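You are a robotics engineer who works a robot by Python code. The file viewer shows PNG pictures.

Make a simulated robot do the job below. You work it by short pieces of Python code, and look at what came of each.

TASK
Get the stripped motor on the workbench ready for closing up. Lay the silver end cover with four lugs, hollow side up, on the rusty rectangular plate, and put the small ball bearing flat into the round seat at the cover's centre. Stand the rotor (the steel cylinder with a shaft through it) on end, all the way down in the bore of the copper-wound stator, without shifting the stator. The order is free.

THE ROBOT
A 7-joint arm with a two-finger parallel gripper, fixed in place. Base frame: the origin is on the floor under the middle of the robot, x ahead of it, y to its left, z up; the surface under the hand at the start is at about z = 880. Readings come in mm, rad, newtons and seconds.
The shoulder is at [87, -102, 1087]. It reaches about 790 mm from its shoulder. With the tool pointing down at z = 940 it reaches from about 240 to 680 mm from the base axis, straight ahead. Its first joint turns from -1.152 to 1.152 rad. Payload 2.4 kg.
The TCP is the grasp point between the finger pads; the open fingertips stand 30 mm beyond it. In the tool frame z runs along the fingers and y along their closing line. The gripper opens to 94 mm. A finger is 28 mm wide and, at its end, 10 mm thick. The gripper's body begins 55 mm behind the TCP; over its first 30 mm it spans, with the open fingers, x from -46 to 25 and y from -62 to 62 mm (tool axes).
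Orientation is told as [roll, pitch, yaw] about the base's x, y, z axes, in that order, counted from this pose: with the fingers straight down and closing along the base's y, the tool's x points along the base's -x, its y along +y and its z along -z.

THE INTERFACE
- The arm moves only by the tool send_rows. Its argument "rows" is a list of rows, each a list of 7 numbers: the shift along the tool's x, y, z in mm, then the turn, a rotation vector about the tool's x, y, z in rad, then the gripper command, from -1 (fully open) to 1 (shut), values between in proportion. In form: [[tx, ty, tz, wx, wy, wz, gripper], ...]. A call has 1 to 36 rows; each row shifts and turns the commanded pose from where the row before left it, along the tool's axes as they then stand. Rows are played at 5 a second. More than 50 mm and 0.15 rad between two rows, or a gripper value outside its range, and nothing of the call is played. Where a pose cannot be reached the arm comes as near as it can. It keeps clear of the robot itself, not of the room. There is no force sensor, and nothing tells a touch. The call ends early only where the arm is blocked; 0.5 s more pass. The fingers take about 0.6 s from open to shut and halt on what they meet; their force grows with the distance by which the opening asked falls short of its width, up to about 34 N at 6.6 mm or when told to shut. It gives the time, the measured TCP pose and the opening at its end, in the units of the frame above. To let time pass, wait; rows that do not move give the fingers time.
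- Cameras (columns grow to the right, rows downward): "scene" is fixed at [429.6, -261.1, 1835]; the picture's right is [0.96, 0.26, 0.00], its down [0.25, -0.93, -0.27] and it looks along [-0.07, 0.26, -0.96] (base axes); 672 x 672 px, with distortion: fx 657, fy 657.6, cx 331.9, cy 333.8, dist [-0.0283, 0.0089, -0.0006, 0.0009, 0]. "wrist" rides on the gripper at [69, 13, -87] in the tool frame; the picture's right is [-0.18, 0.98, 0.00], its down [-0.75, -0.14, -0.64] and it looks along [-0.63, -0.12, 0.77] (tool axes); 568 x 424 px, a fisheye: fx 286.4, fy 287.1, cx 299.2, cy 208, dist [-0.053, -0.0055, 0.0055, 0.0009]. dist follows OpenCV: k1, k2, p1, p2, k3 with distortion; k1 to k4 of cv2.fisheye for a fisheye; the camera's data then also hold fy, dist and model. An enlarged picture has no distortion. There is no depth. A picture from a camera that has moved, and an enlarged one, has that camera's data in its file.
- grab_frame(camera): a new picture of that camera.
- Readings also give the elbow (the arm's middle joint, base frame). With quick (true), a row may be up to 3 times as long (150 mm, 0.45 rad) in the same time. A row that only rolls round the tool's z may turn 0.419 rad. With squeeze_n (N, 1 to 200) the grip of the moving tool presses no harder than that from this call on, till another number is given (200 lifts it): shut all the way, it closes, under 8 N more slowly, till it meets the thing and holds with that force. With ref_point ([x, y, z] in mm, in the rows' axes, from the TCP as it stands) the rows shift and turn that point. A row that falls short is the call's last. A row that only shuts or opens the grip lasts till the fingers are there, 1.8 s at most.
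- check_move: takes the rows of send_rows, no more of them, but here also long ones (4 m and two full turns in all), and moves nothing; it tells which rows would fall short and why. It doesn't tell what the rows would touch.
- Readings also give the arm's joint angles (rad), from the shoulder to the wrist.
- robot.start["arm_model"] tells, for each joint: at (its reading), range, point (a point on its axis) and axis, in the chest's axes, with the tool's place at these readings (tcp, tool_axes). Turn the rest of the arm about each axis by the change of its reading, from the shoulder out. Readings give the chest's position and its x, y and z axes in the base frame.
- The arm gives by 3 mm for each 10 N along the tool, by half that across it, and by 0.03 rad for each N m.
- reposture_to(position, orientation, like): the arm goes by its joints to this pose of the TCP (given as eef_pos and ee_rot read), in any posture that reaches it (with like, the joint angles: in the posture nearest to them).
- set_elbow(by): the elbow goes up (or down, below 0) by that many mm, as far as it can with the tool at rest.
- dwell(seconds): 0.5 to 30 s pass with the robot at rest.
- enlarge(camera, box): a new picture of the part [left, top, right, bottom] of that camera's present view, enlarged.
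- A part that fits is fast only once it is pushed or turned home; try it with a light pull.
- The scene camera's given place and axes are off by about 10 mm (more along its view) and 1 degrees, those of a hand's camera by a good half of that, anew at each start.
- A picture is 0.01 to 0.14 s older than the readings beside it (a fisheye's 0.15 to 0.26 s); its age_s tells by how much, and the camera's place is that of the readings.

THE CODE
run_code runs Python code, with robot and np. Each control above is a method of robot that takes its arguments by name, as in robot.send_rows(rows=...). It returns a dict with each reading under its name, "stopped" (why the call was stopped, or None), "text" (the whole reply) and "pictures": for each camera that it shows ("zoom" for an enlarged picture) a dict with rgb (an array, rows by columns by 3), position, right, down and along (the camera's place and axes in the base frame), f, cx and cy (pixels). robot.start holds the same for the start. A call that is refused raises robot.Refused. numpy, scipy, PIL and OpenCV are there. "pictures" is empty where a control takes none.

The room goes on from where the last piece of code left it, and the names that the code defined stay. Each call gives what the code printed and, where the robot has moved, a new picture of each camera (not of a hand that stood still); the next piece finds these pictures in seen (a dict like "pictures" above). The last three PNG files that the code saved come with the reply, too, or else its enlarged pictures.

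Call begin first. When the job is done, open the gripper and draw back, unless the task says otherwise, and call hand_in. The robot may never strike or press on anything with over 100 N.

Request:
begin()

```text
The code runs in /workdir/runs/start0.
time: 0.0
eef_pos: [265.2, -205.8, 1124.2]
ee_rot: [0.001, 0.0, 0.001]
grip_width: 94.1
joint angles: [0.86, -0.328, -0.264, 2.262, 0.0, 1.145, -0.532]
elbow: [41.5, -75.6, 1408.9]
chest position: [-0.5, 0.6, 1119.2]
chest axes: [[1.0, 0.0004, 0.0], [-0.0004, 1.0, 0.0], [0.0, 0.0, 1.0]]
at 0 s; pictures: scene, wrist
```

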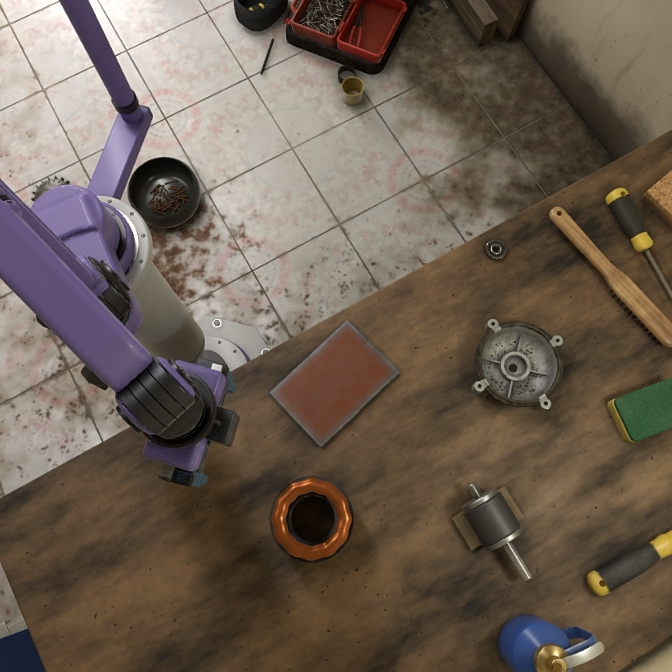

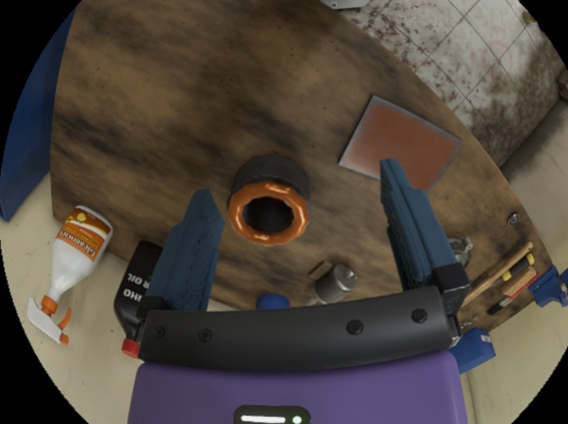

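```python
import pprint
s=robot.start
for k,v in s.items():
    if k!='pictures': print(k, v)
for c,p in s['pictures'].items():
    print(c,{k:v for k,v in p.items() if k!='rgb'})
from PIL import Image
for i,b in enumerate([[455,300,580,425],[435,470,560,595],[255,460,375,580]]):
    r=robot.enlarge(camera='scene',box=b)
    print(r['text'])
    p=r['pictures']['zoom']
    print({k:v for k,v in p.items() if k!='rgb'}, p['rgb'].shape)
```

```text
stopped None
text time: 0.0
eef_pos: [265.2, -205.8, 1124.2]
ee_rot: [0.001, 0.0, 0.001]
grip_width: 94.1
joint angles: [0.86, -0.328, -0.264, 2.262, 0.0, 1.145, -0.532]
elbow: [41.5, -75.6, 1408.9]
chest position: [-0.5, 0.6, 1119.2]
chest axes: [[1.0, 0.0004, 0.0], [-0.0004, 1.0, 0.0], [0.0, 0.0, 1.0]]
time 0.0
eef_pos [265.2, -205.8, 1124.2]
ee_rot [0.001, 0.0, 0.001]
grip_width 94.1
joint angles [0.86, -0.328, -0.264, 2.262, 0.0, 1.145, -0.532]
elbow [41.5, -75.6, 1408.9]
chest position [-0.5, 0.6, 1119.2]
chest axes [[1.0, 0.0004, 0.0], [-0.0004, 1.0, 0.0], [0.0, 0.0, 1.0]]
arm_model {'at': [0.8601, -0.32882, -0.26424, 2.26125, 0.0, 1.14459, -0.53163], 'range': [[-1.11701, 1.11701], [-2.25147, 2.25147], [-1.46608, 2.05949], [0.03491, 2.56563], [-2.86234, 2.86234], [-2.00713, 2.00713], [-3.00197, 3.00197]], 'point': [[0.0, 0.0, -113.0], [87.4, -101.6, -33.0], [87.4, -101.6, 0.0], [43.9, -76.0, 288.0], [120.9, -121.2, 276.6], [264.4, -205.5, 201.0], [264.4, -205.5, 138.0]], 'axis': [[0.0, 0.0, -1.0], [0.0, 0.0, -1.0], [0.5066, 0.8622, 0.0], [0.5066, 0.8622, 0.0], [0.785, -0.4612, -0.4135], [0.5065, 0.8622, -0.0001], [-0.0001, 0.0, -1.0]], 'slides': [False, False, False, False, False, False, False], 'tcp': [264.4, -205.5, 3.0], 'tool_axes': [[-1.0, -0.0004, 0.0001], [-0.0004, 1.0, 0.0], [-0.0001, 0.0, -1.0]]}
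scene {'position': array([ 429.6, -261.1, 1835. ]), 'right': array([0.9643, 0.2648, 0.    ]), 'down': array([ 0.2548, -0.9278, -0.2725]), 'along': array([-0.0722,  0.2628, -0.9621]), 'f': 657.0, 'cx': 331.9, 'cy': 333.8, 'fy': 657.6, 'dist': array([-0.0283,  0.0089, -0.0006,  0.0009,  0.    ]), 'model': 'radial', 'age_s': 0.037}
wrist {'position': array([ 194.6, -192.5, 1209.3]), 'right': array([ 1.824e-01,  9.833e-01, -4.000e-04]), 'down': array([ 0.7538, -0.1395,  0.6422]), 'along': array([ 0.6314, -0.1175, -0.7666]), 'f': 286.4, 'cx': 299.2, 'cy': 208.0, 'fy': 287.1, 'dist': array([-0.053 , -0.0055,  0.0055,  0.0009]), 'model': 'fisheye', 'age_s': 0.169}
5.34 times; it has an f, cx and cy of its own
{'position': array([ 429.6, -261.1, 1835. ]), 'right': array([0.9643, 0.2648, 0.    ]), 'down': array([ 0.2548, -0.9278, -0.2725]), 'along': array([-0.0722,  0.2628, -0.9621]), 'f': 3509.4, 'cx': -658.0, 'cy': 181.8, 'age_s': 0.037} (672, 672, 3)
5.31 times; it has an f, cx and cy of its own
{'position': array([ 429.6, -261.1, 1835. ]), 'right': array([0.9643, 0.2648, 0.    ]), 'down': array([ 0.2548, -0.9278, -0.2725]), 'along': array([-0.0722,  0.2628, -0.9621]), 'f': 3488.8, 'cx': -547.9, 'cy': -724.3, 'age_s': 0.037} (672, 672, 3)
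5.56 times; it has an f, cx and cy of its own
{'position': array([ 429.6, -261.1, 1835. ]), 'right': array([0.9643, 0.2648, 0.    ]), 'down': array([ 0.2548, -0.9278, -0.2725]), 'along': array([-0.0722,  0.2628, -0.9621]), 'f': 3650.7, 'cx': 430.9, 'cy': -701.9, 'age_s': 0.037} (672, 672, 3)
at 0 s; pictures: 002_zoom.png, 003_zoom.png, 004_zoom.png
```

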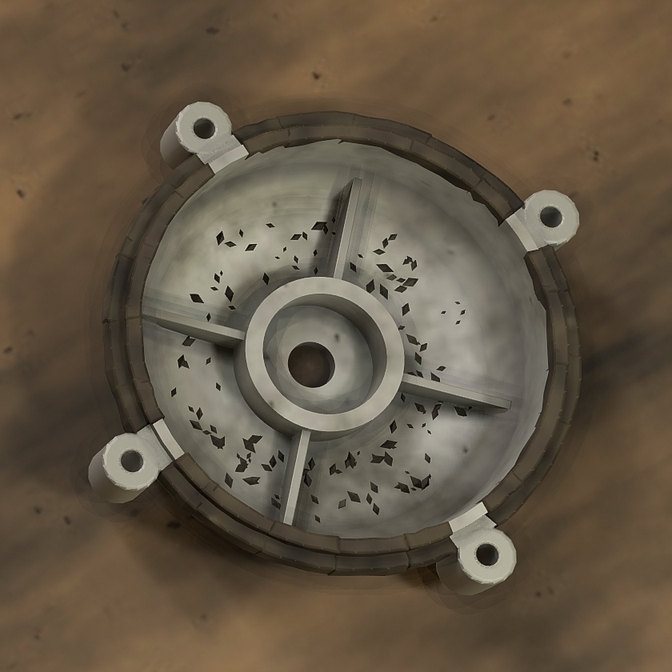

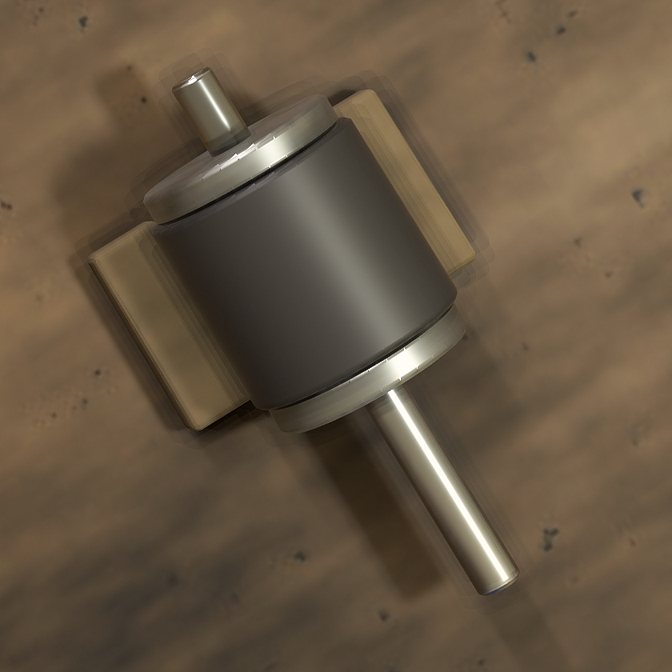

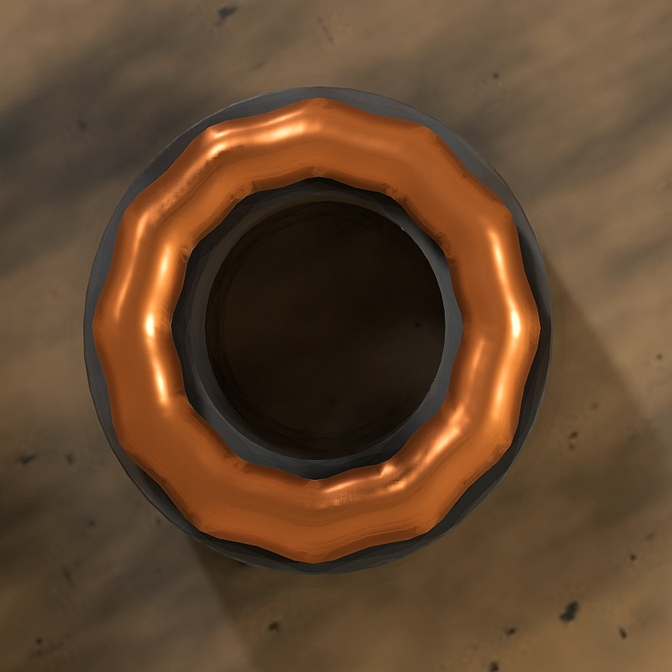

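```python
import cv2
from scipy.spatial.transform import Rotation as Rot
np.set_printoptions(precision=3,suppress=True)
def ray(p,u,v):
    f=p['f'];fy=p.get('fy',f)
    K=np.array([[f,0,p['cx']],[0,fy,p['cy']],[0,0,1.]])
    pt=np.array([[[u,v]]],float)
    m=p.get('model')
    if m=='fisheye':
        x,y=cv2.fisheye.undistortPoints(pt,K,np.array(p['dist'],float))[0,0]
    elif m=='radial':
        x,y=cv2.undistortPoints(pt,K,np.array(p['dist'],float))[0,0]
    else:
        x,y=(u-p['cx'])/f,(v-p['cy'])/fy
    d=x*np.array(p['right'])+y*np.array(p['down'])+np.array(p['along'])
    return np.array(p['position'],float),d/np.linalg.norm(d)
def hit(p,u,v,z):
    o,d=ray(p,u,v); return o+d*(z-o[2])/d[2]
def proj(p,P):
    P=np.atleast_2d(np.array(P,float))-p['position']
    C=np.stack([P@p['right'],P@p['down'],P@p['along']],1)
    f=p['f'];fy=p.get('fy',f)
    m=p.get('model')
    K=np.array([[f,0,p['cx']],[0,fy,p['cy']],[0,0,1.]])
    if m=='fisheye':
        r=np.hypot(C[:,0],C[:,1]); th=np.arctan2(r,C[:,2]); k=p['dist']
        thd=th*(1+k[0]*th**2+k[1]*th**4+k[2]*th**6+k[3]*th**8)
        return np.stack([f*thd*C[:,0]/r+p['cx'],fy*thd*C[:,1]/r+p['cy']],1)
    if m=='radial':
        return cv2.projectPoints(C,np.zeros(3),np.zeros(3),K,np.array(p['dist'],float))[0][:,0]
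    return np.stack([f*C[:,0]/C[:,2]+p['cx'],fy*C[:,1]/C[:,2]+p['cy']],1)
S0=robot.start['pictures']['scene']; W0=robot.start['pictures']['wrist']
for n,uv,z in [('bearing',(496,249),888),('cover',(515,367),900),('plate',(335,383),885),('stator',(312,519),950),('rs',(472,487),915),('rl',(528,577),915),
  ('p1',(348,320),885),('p2',(400,372),885),('p3',(322,447),885),('p4',(270,393),885)]:
    print(n,hit(S0,*uv,z))
Z0={}
for n,b in [('bear',[466,219,526,279]),('plate',[260,310,410,460])]:
    r=robot.enlarge(camera='scene',box=b); Z0[n]=r['pictures']['zoom']
r=robot.enlarge(camera='wrist',box=[200,130,380,310]); Z0['w']=r['pictures']['zoom']
```

```text
bearing [568.618 197.438 888.   ]
cover [630.656  16.498 900.   ]
plate [382.622 -72.923 885.   ]
stator [ 404.393 -267.308  950.   ]
rs [ 603.076 -169.066  915.   ]
rl [ 699.464 -263.733  915.   ]
p1 [376.042  25.731 885.   ]
p2 [470.96  -31.519 885.   ]
p3 [ 389.25  -167.991  885.   ]
p4 [ 294.629 -112.598  885.   ]
at 0 s; pictures: 005_zoom.png, 006_zoom.png, 007_zoom.png
```

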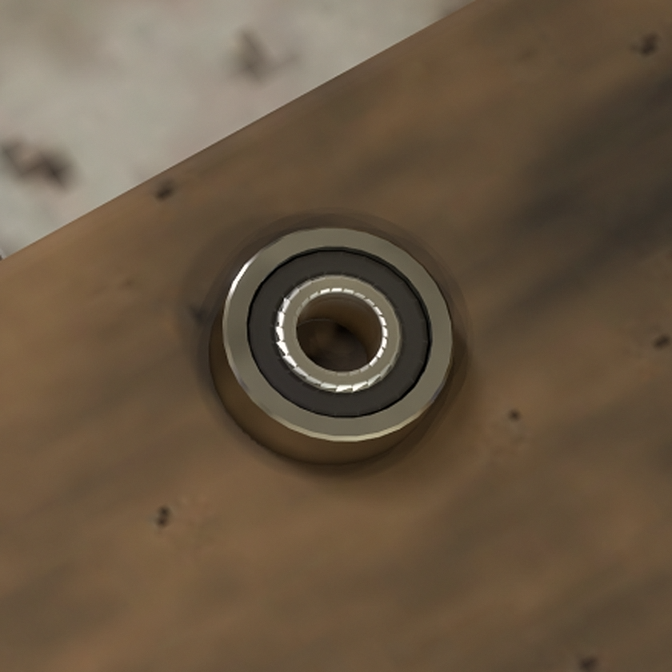

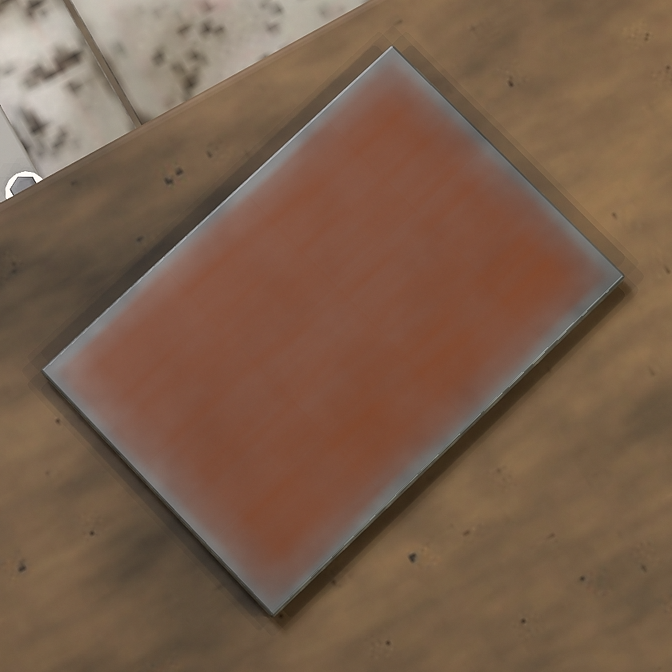

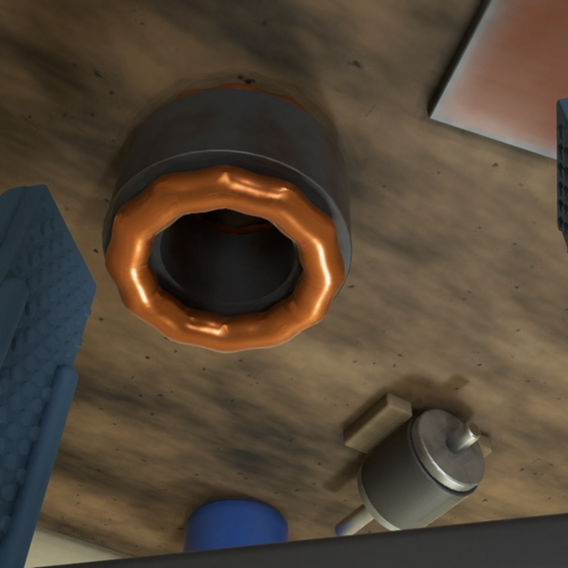

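```python
R0=np.diag([-1.,1,-1])
def rpy2R(r): return Rot.from_euler('xyz',r).as_matrix()@R0
def R2rpy(R): return Rot.from_matrix(R@R0.T).as_euler('xyz')
def ori(yaw,tilt=0,roll=0):
    # tilt>0: fingers point forward (along yaw direction); degrees
    return Rot.from_euler('xyz',[roll,-tilt,yaw],degrees=True).as_matrix()@R0
class St: pass
st=St(); st.p=np.array(robot.start['eef_pos']); st.R=rpy2R(robot.start['ee_rot']); st.g=-1.; st.last=robot.start
def plan(p,R,g,p0=None,Rs=None,step=35,astep=0.12,ease=False):
    p0=st.p if p0 is None else p0; Rs=st.R if Rs is None else Rs
    p=np.array(p,float)
    rv=Rot.from_matrix(Rs.T@R).as_rotvec()
    n=int(max(1,np.ceil(np.linalg.norm(p-p0)/step),np.ceil(np.linalg.norm(rv)/astep)))
    if ease and n>1:
        n=int(np.ceil(n*1.5)); s=np.linspace(0,1,n+1); s=3*s**2-2*s**3
    else: s=np.linspace(0,1,n+1)
    rows=[]
    for i in range(n):
        Ri=Rs@Rot.from_rotvec(rv*s[i]).as_matrix(); ds=s[i+1]-s[i]
        rows.append([*(Ri.T@(p-p0)*ds),*(rv*ds),g])
    return [[float(x) for x in r] for r in rows]
def report(r):
    pm=np.array(r['eef_pos']);Rm=rpy2R(r['ee_rot'])
    print('t',r['time'],'pos',pm,'err',pm-st.p,'rerr',Rot.from_matrix(Rm@st.R.T).as_rotvec(),'w',r['grip_width'],'q',r['joint angles'],'stop',r['stopped'])
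def go(p=None,R=None,g=None,step=35,astep=0.12,ease=False,quiet=False,**kw):
    p=st.p if p is None else np.array(p,float); R=st.R if R is None else R; g=st.g if g is None else g
    rows=plan(p,R,g,step=step,astep=astep,ease=ease)
    for i in range(0,len(rows),36):
        r=robot.send_rows(rows=rows[i:i+36],**kw); st.last=r
        if r['stopped']:
            print('STOPPED',r['text']); st.p=np.array(r['eef_pos']); st.R=rpy2R(r['ee_rot']); st.g=g
            raise RuntimeError('stopped')
    st.p,st.R,st.g=p.copy(),R.copy(),g
    if not quiet: report(r)
    return r
def chk(p,R):
    r=robot.check_move(rows=plan(p,R,st.g,step=120,astep=0.4)); return r['text']
def gw(w): return 1-2*w/94.
shots=[]
def shot():
    robot.dwell(seconds=0.5)
    r=robot.grab_frame(camera='wrist'); p=r['pictures']['wrist']
    rr=r if 'eef_pos' in r else st.last
    p['tp']=np.array(rr['eef_pos']); p['tR']=rpy2R(rr['ee_rot']); shots.append(p); return p
r=robot.grab_frame(camera='wrist'); print(r.keys(), r['text'])
print(chk([400,-120,1080],ori(0)))
go([400,-150,1080],ori(0))
print(st.last['text'], st.last['pictures'].keys())
p=shot()
```

```text
dict_keys(['stopped', 'text', 'taken', 'pictures']) taken
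every row is in reach
t 1.6 pos [ 403.  -151.8 1078.6] err [ 3.  -1.8 -1.4] rerr [0.001 0.    0.001] w 94.1 q [0.588, -0.328, 0.127, 2.039, 0.0, 0.976, -0.26] stop None
time: 1.6
eef_pos: [403.0, -151.8, 1078.6]
ee_rot: [0.001, 0.0, 0.001]
grip_width: 94.1
joint angles: [0.588, -0.328, 0.127, 2.039, 0.0, 0.976, -0.26]
elbow: [170.7, -91.6, 1404.9]
joints allow a turn about the tool's z of: [3.491, -2.793]
chest position: [-0.5, 0.6, 1119.2]
chest axes: [[1.0, 0.0, 0.0], [0.0, 1.0, 0.0], [0.0, 0.0, 1.0]] dict_keys([])
at 2 s; pictures: scene, wrist
```

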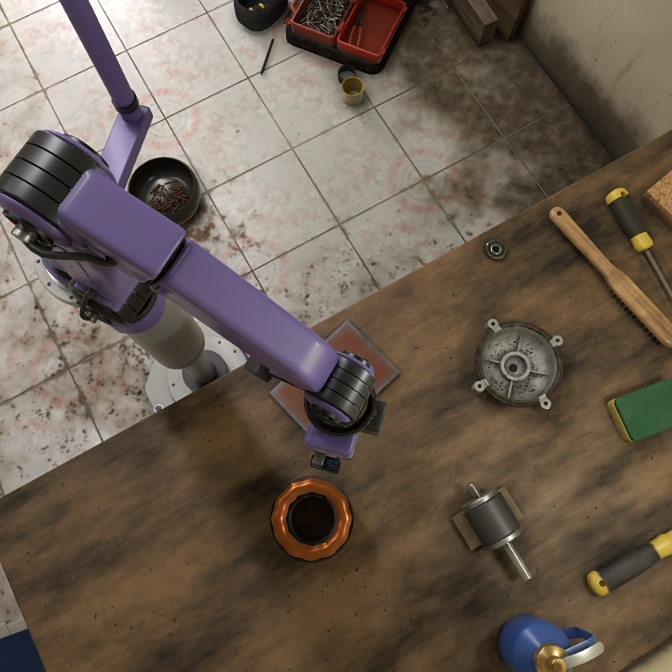

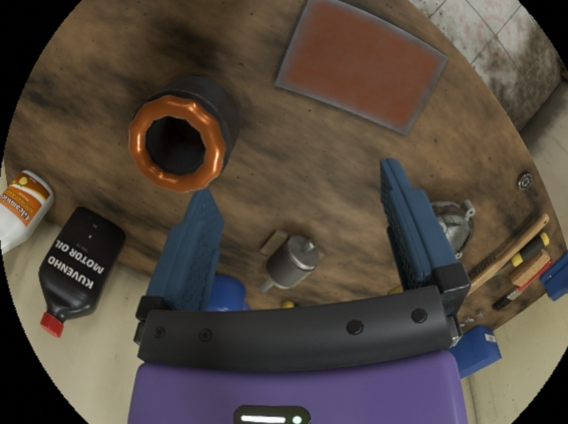

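```python
shots=[]
def settle(t=0.6,quiet=False):
    r=robot.dwell(seconds=t); st.last=r
    if not quiet: report(r)
    return r
def tag(p):
    p['tp']=np.array(st.last['eef_pos']); p['tR']=rpy2R(st.last['ee_rot']); p['q']=np.array(st.last['joint angles']); return p
def shot(quiet=False):
    settle(0.7,quiet)
    p=tag(robot.grab_frame(camera='wrist')['pictures']['wrist']); shots.append(p); return p
def zoom(box,cam='wrist'):
    return tag(robot.enlarge(camera=cam,box=[float(b) for b in box])['pictures']['zoom'])
p=shot()
print(p['tR'].T@(p['position']-p['tp']), p['tR'].T@p['right'],p['tR'].T@p['down'],p['tR'].T@p['along'])
poses=[([470,-130,1060],ori(0)),([470,-130,1060],ori(-45)),([450,-200,1060],ori(-90)),([500,-80,1040],ori(45)),([500,-40,1040],ori(90)),([520,-100,1000],ori(10,-15)),([560,-150,1040],ori(-20,10))]
for P,R in poses: print(chk(P,R))
for P,R in poses:
    go(P,R,ease=True,quiet=True); p=shot()
ims=[p['rgb'] for p in shots]
Image.fromarray(np.vstack([np.hstack(ims[i:i+2]) for i in range(0,8,2)])).save('m.png')
```

```text
t 2.9 pos [ 402.6 -152.  1078.7] err [ 2.6 -2.  -1.3] rerr [0.001 0.    0.001] w 94.1 q [0.59, -0.328, 0.126, 2.04, 0.0, 0.976, -0.262] stop None
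[ 70.586  13.758 -87.486] [-0.186  0.983  0.002] [-0.753 -0.142 -0.643] [-0.631 -0.121  0.766]
every row is in reach
every row is in reach
every row is in reach
every row is in reach
every row is in reach
every row is in reach
every row is in reach
t 5.0 pos [ 469.9 -129.9 1058.5] err [-0.1  0.1 -1.5] rerr [0.001 0.    0.001] w 94.1 q [0.499, -0.314, 0.337, 1.831, 0.0, 0.974, -0.185] stop None
t 8.1 pos [ 469.  -128.6 1058. ] err [-1.   1.4 -2. ] rerr [0.    0.    0.002] w 94.1 q [0.396, -0.173, 0.325, 1.848, 0.0, 0.969, 0.56] stop None
t 11.3 pos [ 449.9 -200.6 1059.6] err [-0.1 -0.6 -0.4] rerr [ 0.001 -0.004  0.004] w 94.1 q [0.407, 0.017, 0.332, 1.836, 0.002, 0.97, 1.143] stop None
t 18.2 pos [ 498.7  -81.3 1040.2] err [-1.3 -1.3  0.2] rerr [-0.001  0.004  0.001] w 94.1 q [0.501, -0.457, 0.442, 1.751, -0.002, 0.955, -0.827] stop None
t 21.5 pos [ 498.8  -40.8 1038.7] err [-1.2 -0.8 -1.3] rerr [ 0.003  0.004 -0.002] w 94.1 q [0.513, -0.579, 0.449, 1.74, 0.003, 0.956, -1.506] stop None
t 26.1 pos [521.3 -99.6 999. ] err [ 1.3  0.4 -1. ] rerr [-0.001  0.    -0.   ] w 94.1 q [0.367, -0.272, 0.717, 1.459, -0.075, 1.216, -0.236] stop None
t 28.9 pos [ 558.7 -150.7 1038.8] err [-1.3 -0.7 -1.2] rerr [-0.002  0.004  0.002] w 94.1 q [0.403, -0.195, 0.541, 1.595, -0.037, 0.838, 0.162] stop None
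at 29 s; pictures: scene, wrist, m.png
```

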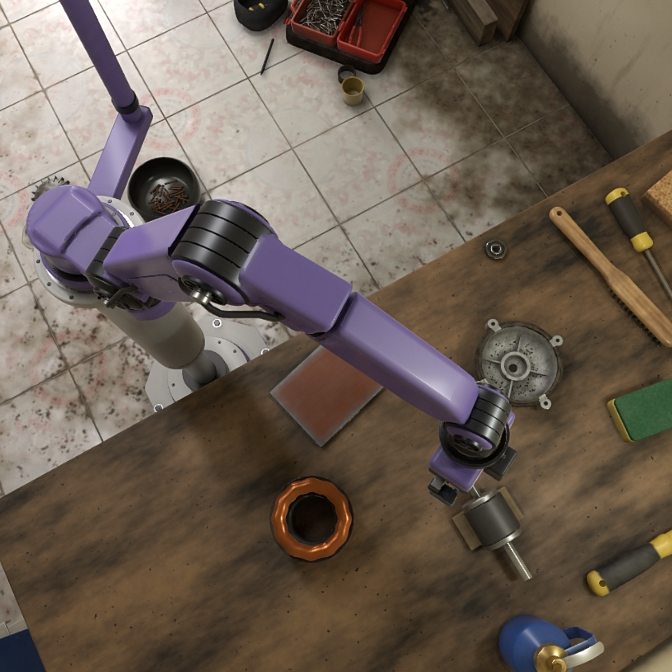

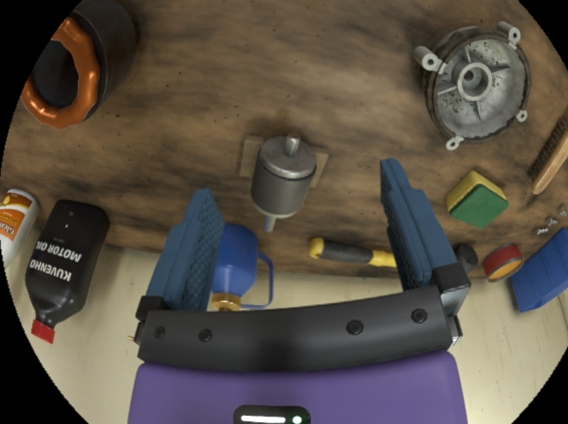

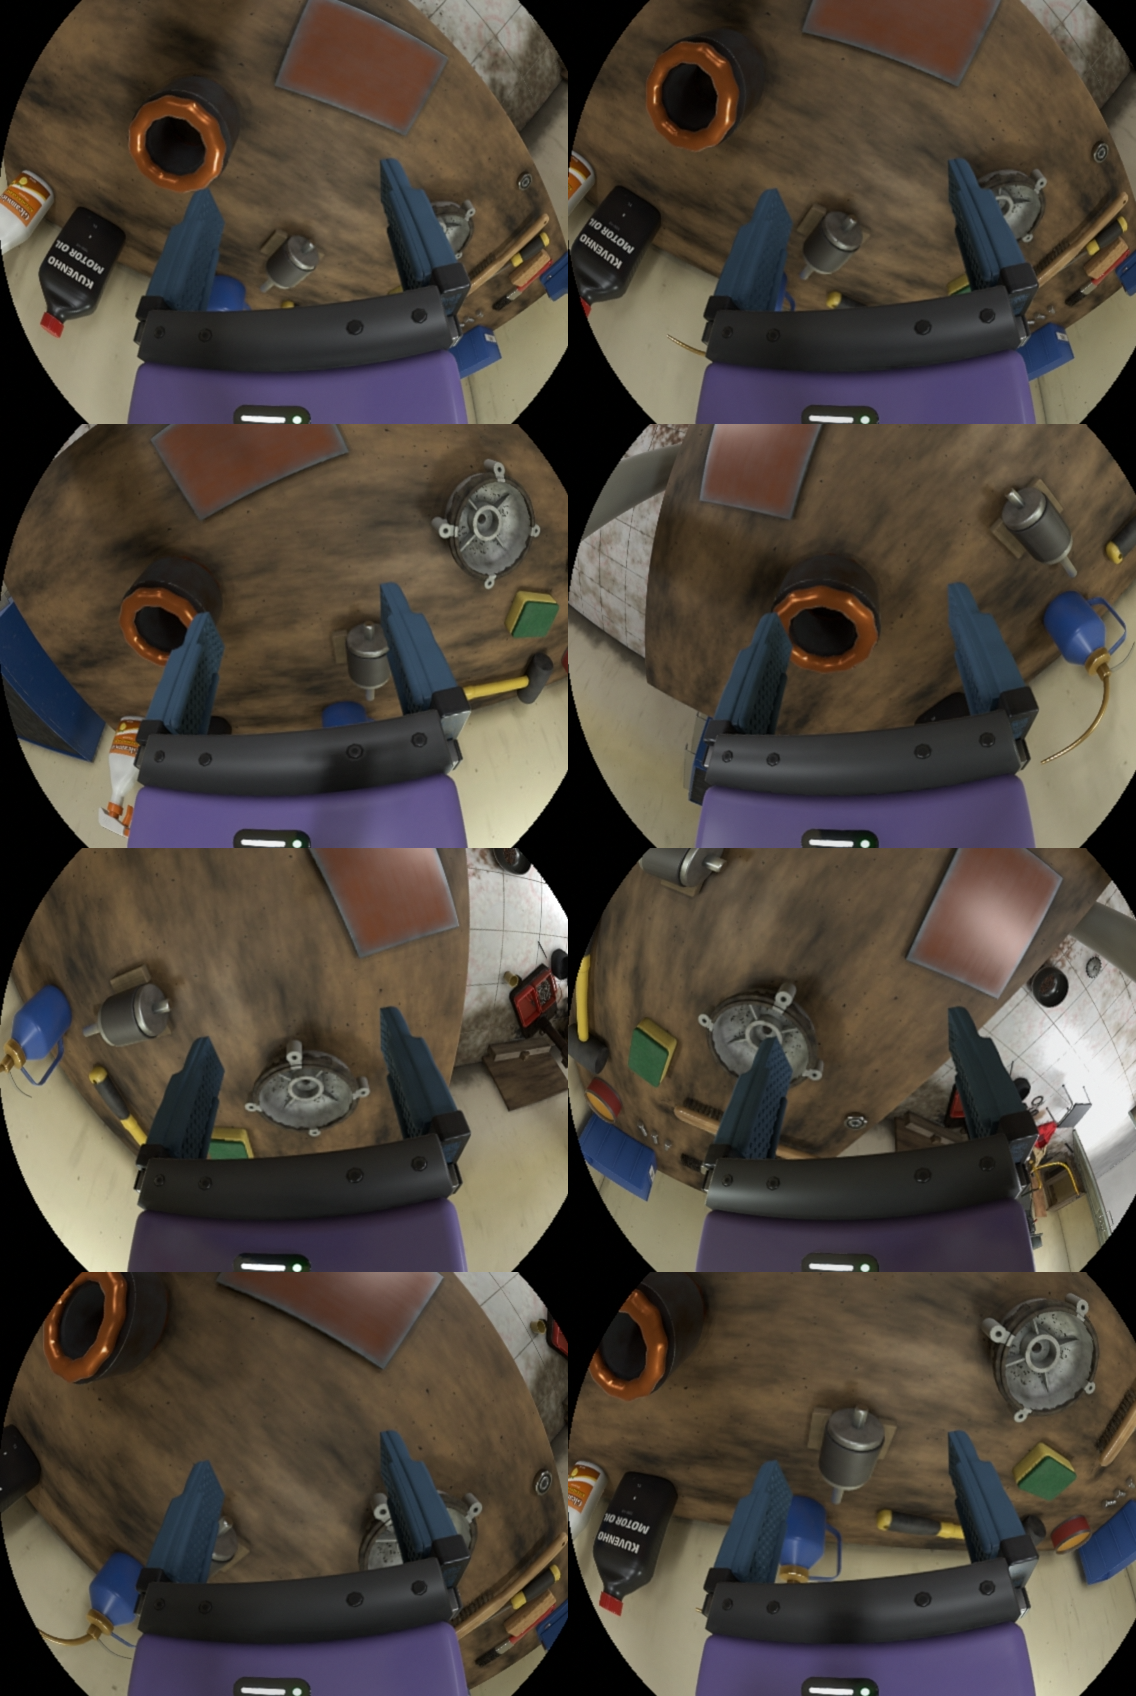

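```python
def camR(p): 
    M=np.stack([p['right'],p['down'],p['along']],1); U,_,Vt=np.linalg.svd(M); return U@Vt
tag0=dict(W0); tag0['tp']=np.array(robot.start['eef_pos']); tag0['tR']=rpy2R(robot.start['ee_rot'])
Rref=tag0['tR'].T@camR(tag0)
for p in [tag0]+shots:
    print(p['tR'].T@(p['position']-p['tp']), Rot.from_matrix(p['tR'].T@camR(p)@Rref.T).as_rotvec()*1000)
X0,X1,Y0,Y1=250,800,-420,260
def ortho(p,z,res=0.7,box=(X0,X1,Y0,Y1),mask=None):
    xs=np.arange(box[0],box[1],res); ys=np.arange(box[3],box[2],-res)
    XX,YY=np.meshgrid(xs,ys); P=np.stack([XX.ravel(),YY.ravel(),np.full(XX.size,z)],1)
    uv=proj(p,P).astype(np.float32).reshape(*XX.shape,2)
    im=cv2.remap(p['rgb'],uv[...,0],uv[...,1],cv2.INTER_CUBIC)
    if mask is not None: return im,cv2.remap(mask,uv[...,0],uv[...,1],cv2.INTER_NEAREST),uv
    return im
o=[ortho(p,880,1.2) for p in [S0,tag0]+shots]
Image.fromarray(np.vstack([np.hstack(o[:3]),np.hstack(o[3:6]),np.hstack(o[6:9])])).save('m.png')
```

```text
[ 70.587  13.456 -85.087] [0. 0. 0.]
[ 70.586  13.758 -87.486] [ 0.178 -0.207  2.82 ]
[ 68.487  12.754 -85.887] [-0.515  0.409  2.703]
[ 67.711  12.466 -86.9  ] [-2.283  0.985  1.302]
[ 70.545  11.413 -86.285] [-2.106 -1.766  2.104]
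[ 68.202  13.577 -85.669] [-3.31   0.292  0.316]
[ 68.659  11.424 -86.961] [-1.555  1.475  0.476]
[ 69.568  12.871 -86.34 ] [-0.577  0.149  0.286]
[ 68.599  15.282 -86.379] [-1.631 -0.416  3.162]
at 29 s; pictures: m.png
```

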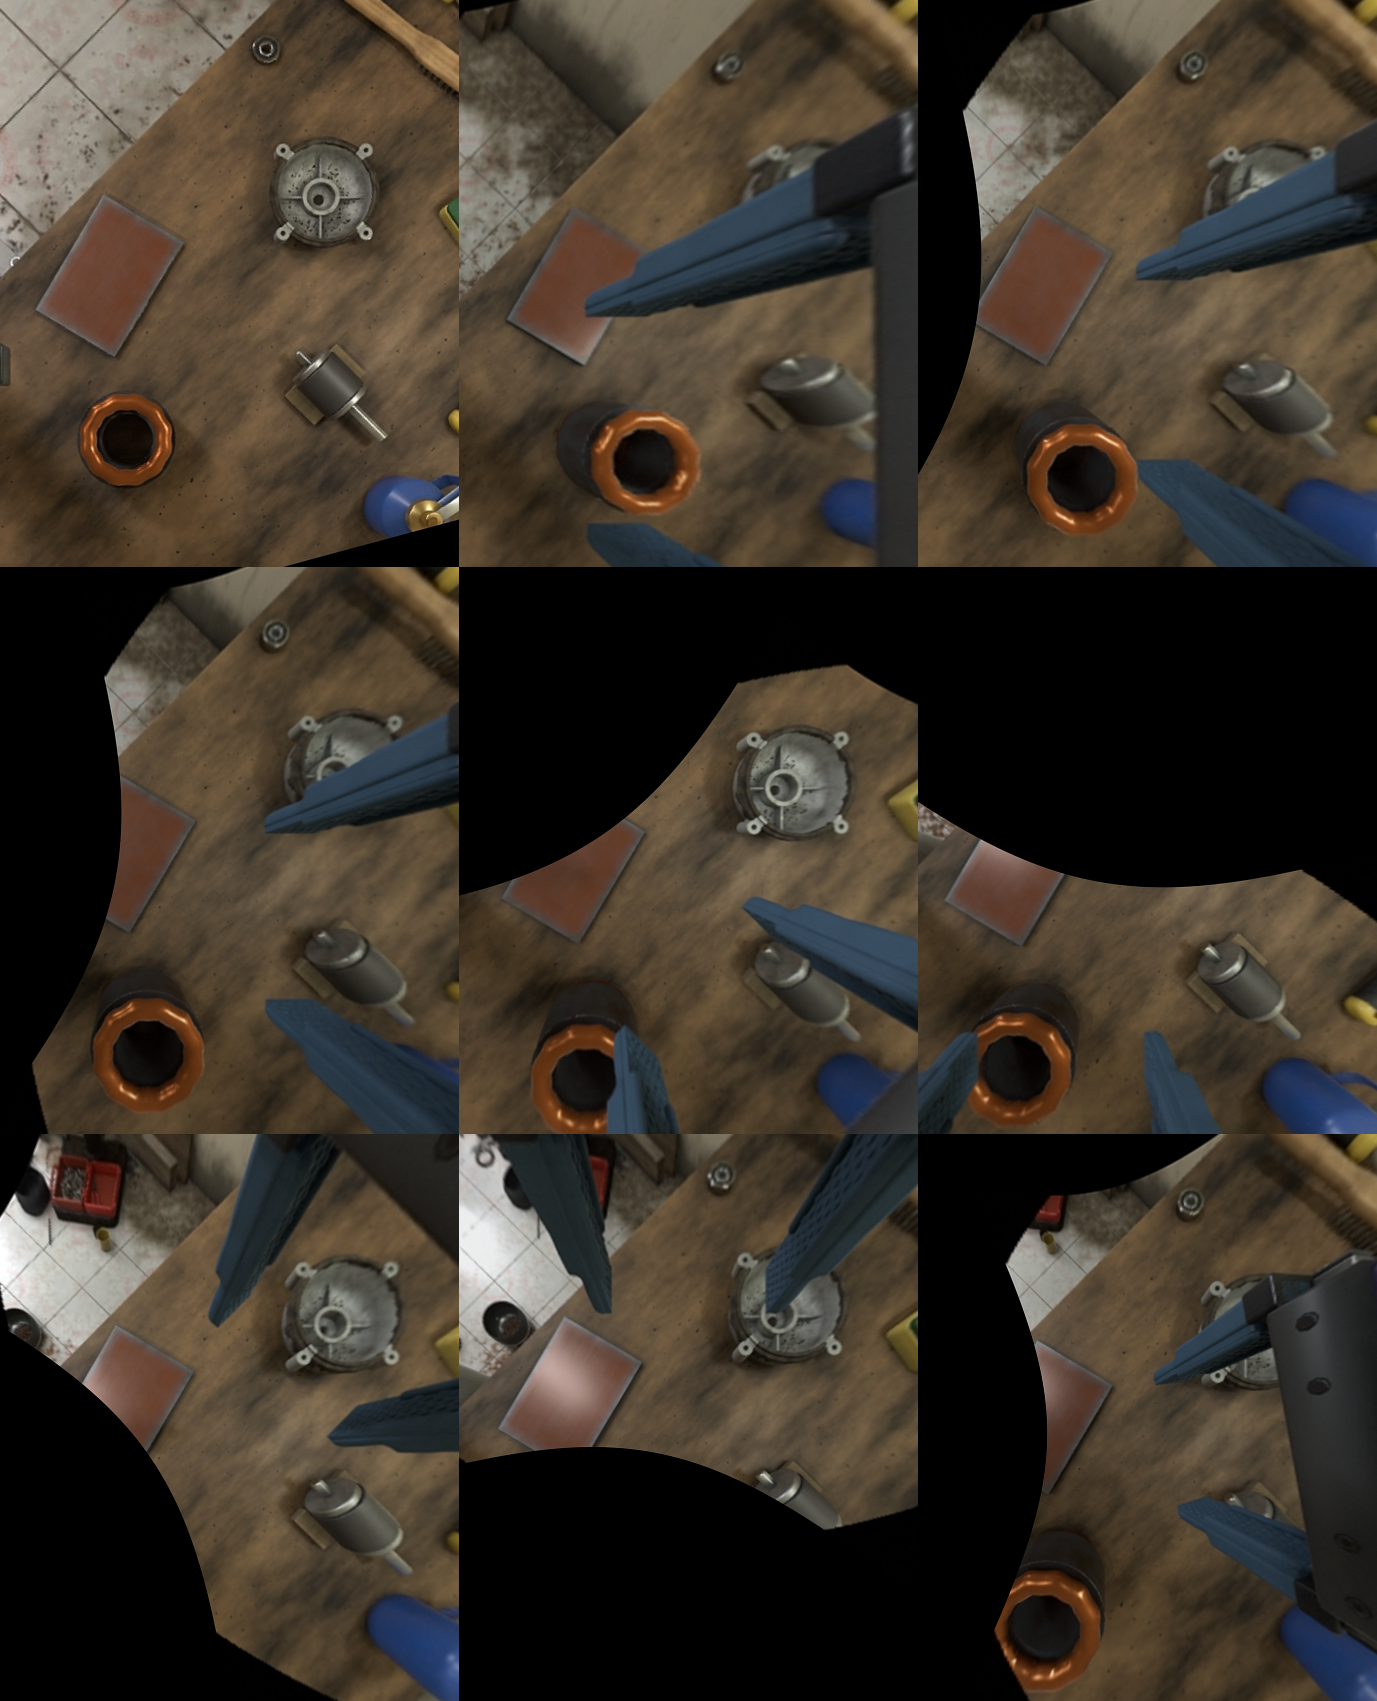

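```python
go([265,-206,1124],ori(0),ease=True); settle()
tiles=[]
for v0 in (170,330,490):
    for u0 in (200,350,490):
        tiles.append(zoom([u0,v0,u0+180,v0+180],'scene'))
res=0.5; BOX=(250,800,-420,260)
def orthomask(p,z,res,box):
    m=np.full(p['rgb'].shape[:2],255,np.uint8); m[:2]=0;m[-2:]=0;m[:,:2]=0;m[:,-2:]=0
    return ortho(p,z,res,box,m)
acc=None
for t in tiles:
    im,m,_=orthomask(t,880,res,BOX)
    if acc is None: acc=np.zeros(im.shape);w=np.zeros(m.shape)
    acc+=im*(m[...,None]>0); w+=m>0
MAP=(acc/np.maximum(w,1)[...,None]).astype(np.uint8)
Image.fromarray(MAP).save('map.png')
```

```text
t 32.1 pos [ 262.  -204.9 1123.9] err [-3.   1.1 -0.1] rerr [-0.002  0.002  0.001] w 94.1 q [0.85, -0.312, -0.272, 2.265, -0.002, 1.147, -0.538] stop None
t 32.7 pos [ 262.2 -204.9 1123.8] err [-2.8  1.1 -0.2] rerr [-0.002  0.002  0.001] w 94.1 q [0.85, -0.312, -0.271, 2.265, -0.003, 1.147, -0.536] stop None
at 33 s; pictures: scene, wrist, map.png
```

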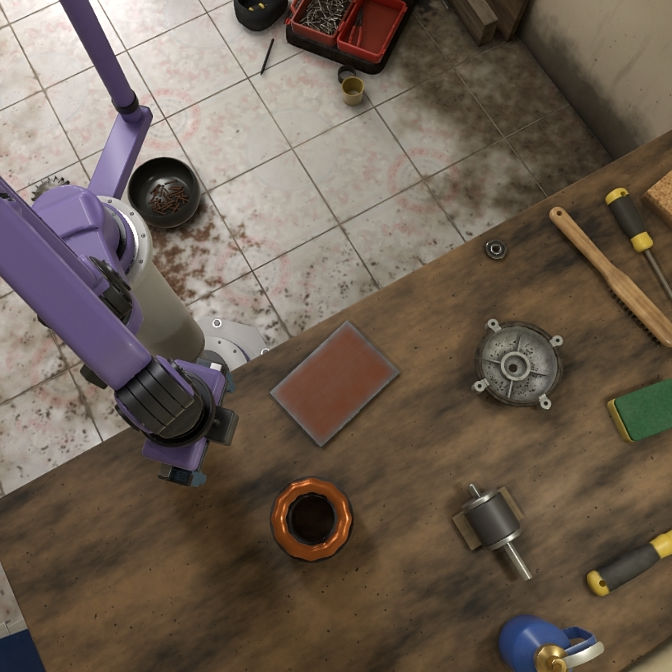

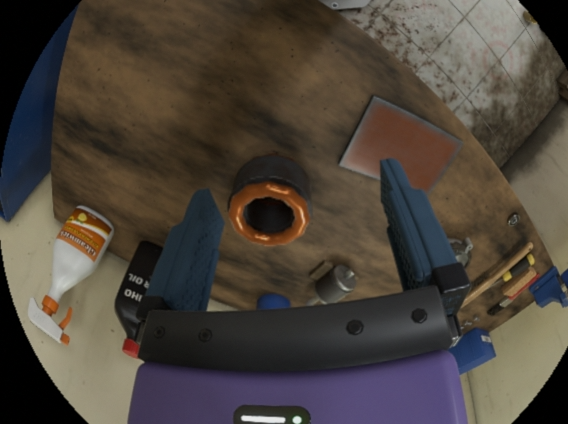

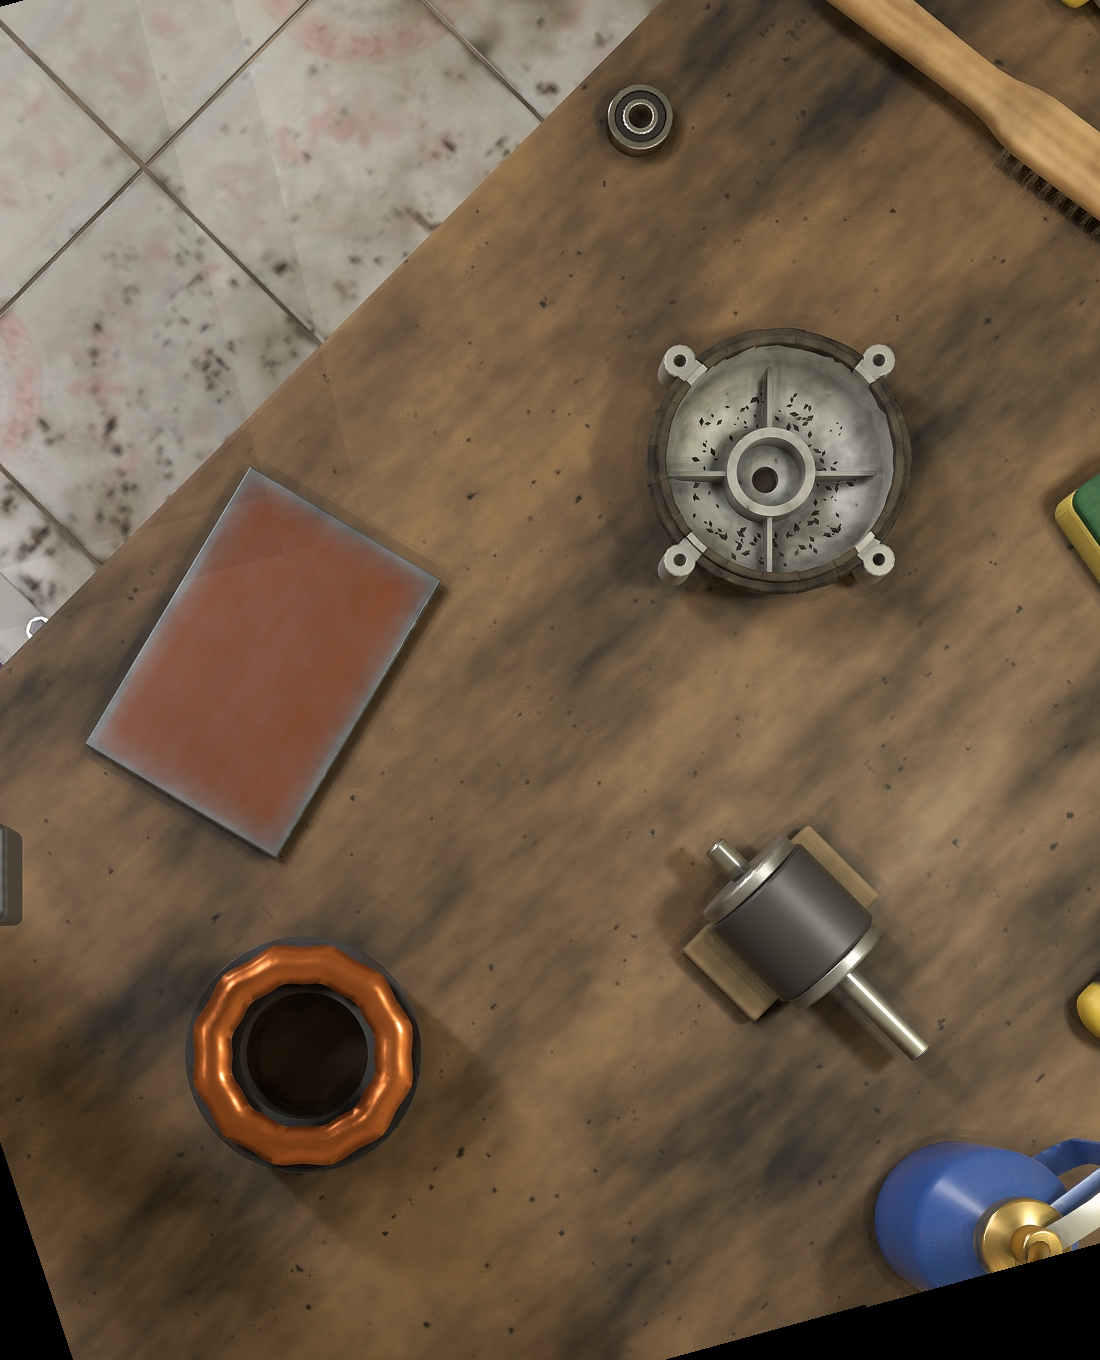

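```python
from scipy.optimize import least_squares
def hp(im,s1=1.6,s2=10):
    g=np.log(im.astype(np.float32).mean(2)+8); return cv2.GaussianBlur(g,(0,0),s1)-cv2.GaussianBlur(g,(0,0),s2)
benchm=np.zeros(MAP.shape[:2],np.uint8)
cv2.fillPoly(benchm,[np.array([[0,690],[690,0],[790,0],[1099,270],[1099,1230],[660,1350],[90,1355],[10,1100]])],255)
cv2.circle(benchm,(640,120),50,0,-1);cv2.circle(benchm,(778,462),165,0,-1);cv2.circle(benchm,(303,1055),135,0,-1);cv2.circle(benchm,(990,1230),135,0,-1)
cv2.fillPoly(benchm,[np.array([[245,445],[460,575],[285,880],[65,750]])],0)
cv2.fillPoly(benchm,[np.array([[660,830],[820,810],[900,900],[950,1070],[890,1090],[750,1035],[660,950]])],0)
benchm[460:620,1040:]=0;benchm[960:1060,1060:]=0;benchm[800:950,:40]=0
wm=np.zeros((424,568),np.uint8); cv2.circle(wm,(299,208),285,255,-1); wm[:3]=0; wm[:,-3:]=0
cv2.fillPoly(wm,[np.array([[120,424],[130,290],[150,250],[190,183],[215,183],[230,220],[218,302],[390,288],[380,230],[374,152],[402,152],[435,190],[475,275],[475,424]])],0)
HM=hp(MAP)
def matches(p,z=880,sr=44,half=32,mask=None,thr=0.6,ref=None,refm=None,box=BOX):
    ref=HM if ref is None else ref; refm=benchm if refm is None else refm
    im,m,uv=ortho(p,z,res,box,wm if mask is None else mask); H=hp(im); out=[]
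    for y in range(half+sr,H.shape[0]-half-sr,30):
        for x in range(half+sr,H.shape[1]-half-sr,30):
            if m[y-half:y+half+1,x-half:x+half+1].min()==0: continue
            if refm[y,x]==0: continue
            c=cv2.matchTemplate(ref[y-half-sr:y+half+sr+1,x-half-sr:x+half+sr+1],H[y-half:y+half+1,x-half:x+half+1],cv2.TM_CCOEFF_NORMED)
            _,mx,_,(i,j)=cv2.minMaxLoc(c)
            if mx<thr or i in(0,2*sr) or j in (0,2*sr): continue
            dx=0.5*(c[j,i-1]-c[j,i+1])/(c[j,i-1]-2*c[j,i]+c[j,i+1]); dy=0.5*(c[j-1,i]-c[j+1,i])/(c[j-1,i]-2*c[j,i]+c[j+1,i])
            xm,ym=x+i-sr+dx,y+j-sr+dy
            if refm[int(ym)-half:int(ym)+half,int(xm)-half:int(xm)+half].min()==0: continue
            out.append([box[0]+xm*res,box[3]-ym*res,*uv[y,x],mx,(xm-x)*res,-(ym-y)*res])
    return np.array(out).reshape(-1,7)
views=[tag0]+shots
MM=[matches(p) for p in views]
for m in MM: print(len(m),np.median(m[:,4:],0),m[:,5:].std(0))
```

```text
214 [ 0.893 -1.68   7.746] [5.215 6.343]
251 [ 0.919 -7.628  9.531] [5.696 5.795]
250 [ 0.916 -9.421  9.267] [5.67  6.551]
177 [ 0.912  0.485 14.748] [5.796 4.553]
50 [ 0.921 16.575 19.125] [2.978 2.62 ]
181 [  0.938  -8.375 -11.674] [4.071 6.643]
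184 [  0.924   4.623 -16.867] [4.534 5.803]
220 [ 0.89  -9.502  0.097] [ 4.796 11.882]
163 [  0.944 -11.667  13.449] [3.293 3.455]
at 33 s; pictures: none, as the robot has not moved
```

```python
Rn=np.stack([[-0.18,0.98,0.0],[-0.75,-0.14,-0.64],[-0.63,-0.12,0.77]],1)
Rn=Rot.from_matrix([p['tR'].T@camR(p) for p in views]).mean().as_matrix()
tn=np.mean([p['tR'].T@(p['position']-p['tp']) for p in views],0); print(tn)
def withpose(p,pos,Rc):
    q=dict(p); q['position']=np.array(pos); q['right'],q['down'],q['along']=Rc[:,0],Rc[:,1],Rc[:,2]; return q
RS=camR(S0); PS=np.array(S0['position'])
def map2world(xy,x):
    d=np.c_[xy,np.full(len(xy),880.)]-PS
    d=d@Rot.from_rotvec(x[3:6]).as_matrix().T; o=PS+x[:3]
    return o+d*((x[12]-o[2])/d[:,2])[:,None]
def viewpose(p,x,dv,src):
    # src 0: tcp reading ; 1: camera reading
    if src==0: tR,tp=p['tR'],p['tp']
    else: tR=camR(p)@Rn.T; tp=p['position']-tR@tn
    tR=Rot.from_rotvec(dv[3:]).as_matrix()@tR; tp=tp+dv[:3]
    return tp+tR@(tn+x[6:9]), tR@Rot.from_rotvec(x[9:12]).as_matrix()@Rn
def BA(views,MM,src,sp=1.0,sr=0.0015):
    def f(x):
        r=[x[:3]/15,x[3:6]/0.02,x[6:9]/7,x[9:12]/0.012]
        for i,(p,m) in enumerate(zip(views,MM)):
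            dv=x[13+6*i:19+6*i]
            q=withpose(p,*viewpose(p,x,dv,src))
            e=(proj(q,map2world(m[:,:2],x))-m[:,2:4])/0.5
            e=e/np.sqrt(np.sqrt(1+(e**2).sum(1,keepdims=True)))
            r+= [e.ravel(),dv[:3]/sp,dv[3:]/sr]
        return np.concatenate(r)
    x0=np.zeros(13+6*len(views)); x0[12]=880
    s=least_squares(f,x0,x_scale='jac'); 
    cov=np.linalg.inv(s.jac.T@s.jac)
    return s.x,s.cost,np.sqrt(np.diag(cov))
for src in (0,1):
    x,c,sd=BA(views,MM,src)
    print(src,c,'\nscene',x[:3],x[3:6]*1000,'\nmount',x[6:9],x[9:12]*1000,'z',x[12],'\nsd',sd[:13])
    print(x[13:].reshape(-1,6)*[1,1,1,1000,1000,1000])
```

```text
[ 69.216  13.    -86.333]
0 359.4231852890292 
scene [-2.77   0.241 -9.078] [-2.871  5.151 -0.088] 
mount [24.575  7.122 -6.465] [ 0.365 -3.977  4.554] z 875.4551792537362 
sd [1.765 1.631 3.877 0.002 0.002 0.003 0.531 0.53  2.938 0.001 0.001 0.003
 3.034]
[[-0.331  0.297 -1.442 -0.407  0.012  0.628]
 [-1.08   0.194  0.073 -0.497  0.395  0.227]
 [ 0.17  -0.073  0.385 -0.382  0.226 -0.168]
 [ 0.866 -1.508  0.941  0.074 -0.503  0.456]
 [-0.12   0.176 -0.076 -0.037 -0.299 -0.212]
 [-0.024  0.187 -0.384  1.014  0.628 -1.127]
 [ 0.742 -0.305  0.261  1.296 -0.04   0.52 ]
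 [-0.016 -0.176 -0.013 -1.012  0.876  0.815]
 [-0.194  1.206  0.297  0.606 -0.113 -0.892]]
1 359.1012472508275 
scene [-2.597  1.069 -3.543] [-3.609  5.465 -0.377] 
mount [24.962  7.654 -8.846] [ 0.273 -4.16   4.852] z 876.6698702359065 
sd [1.777 1.639 3.877 0.002 0.002 0.003 0.531 0.53  2.938 0.001 0.001 0.003
 3.035]
[[ 0.05  -0.122 -0.078  0.596 -0.244 -0.765]
 [ 0.007  0.014 -0.971  0.284  0.813  1.353]
 [-0.425  0.66   0.847 -0.005  0.152  0.952]
 [-0.092  0.103  0.615 -0.382 -0.325  0.371]
 [ 0.839 -0.184 -0.185  0.19  -0.345  0.324]
 [ 0.415 -0.588  0.294 -0.311 -0.435 -2.058]
 [-0.005  0.347 -0.267  1.954  0.094 -0.37 ]
 [ 0.128  0.282 -0.288 -0.75   0.893 -0.379]
 [-0.906 -0.516  0.049 -0.222  0.61   0.553]]
at 33 s; pictures: none, as the robot has not moved
```

```python
poses=[([480,-100,1060],ori(0,-35)),([500,-100,1040],ori(0,0,30)),([500,-60,1040],ori(0,0,-30)),([560,-60,1020],ori(0,30)),([540,-120,1020],ori(-60,-30)),([520,-60,1020],ori(70,-30)),([520,-120,1040],ori(140,-10)),([540,-120,980],ori(180-1,0))]
for P,R in poses:
    t=chk(P,R)
    if 'every row' not in t: print('skip',P,t); continue
    go(P,R,ease=True,quiet=True); p=shot()
ims=[p['rgb'] for p in shots[8:]]
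if len(ims)%2: ims.append(ims[-1]*0)
Image.fromarray(np.vstack([np.hstack(ims[i:i+2]) for i in range(0,len(ims),2)])).save('m.png')
```

```text
t 36.2 pos [ 479.6  -98.8 1060.1] err [-0.4  1.2  0.1] rerr [-0.002 -0.006 -0.001] w 94.1 q [0.354, -0.243, 0.74, 1.286, -0.066, 1.717, -0.101] stop None
t 39.3 pos [ 497.9  -99.9 1039. ] err [-2.1  0.1 -1. ] rerr [-0.004  0.002 -0.001] w 94.1 q [0.543, -0.218, 0.557, 1.669, 0.541, 1.157, -0.607] stop None
t 43.2 pos [ 498.9  -59.9 1039.4] err [-1.1  0.1 -0.6] rerr [ 0.003  0.002 -0.004] w 94.1 q [0.185, -0.354, 0.466, 1.824, -0.604, 1.042, 0.534] stop None
t 46.4 pos [ 560.6  -60.5 1018.4] err [ 0.6 -0.5 -1.6] rerr [-0.002 -0.    -0.004] w 94.1 q [0.527, -0.546, 0.431, 1.983, -0.052, 0.204, 0.07] stop None
t 51.3 pos [ 539.1 -119.5 1019.2] err [-0.9  0.5 -0.8] rerr [-0.003  0.002 -0.002] w 94.1 q [0.463, -0.164, 0.867, 1.169, 0.346, 1.508, 0.656] stop None
t 58.2 pos [ 520.4  -60.7 1019.1] err [ 0.4 -0.7 -0.9] rerr [-0.004 -0.    -0.004] w 94.1 q [0.499, -0.721, 0.716, 1.464, -0.454, 1.293, -0.798] stop None
t 62.7 pos [ 519.5 -119.5 1039.4] err [-0.5  0.5 -0.6] rerr [-0.001 -0.004 -0.004] w 94.1 q [0.798, -0.794, 0.496, 1.676, -0.15, 0.838, -2.351] stop None
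skip [540, -120, 980] would fall short: row 2 (row 2: joint 1, 7 at its end (1 is at the shoulder); short by 9.0 mm and 0.105 rad; another posture of the arm reaches the last pose)
at 63 s; pictures: scene, wrist, m.png
```

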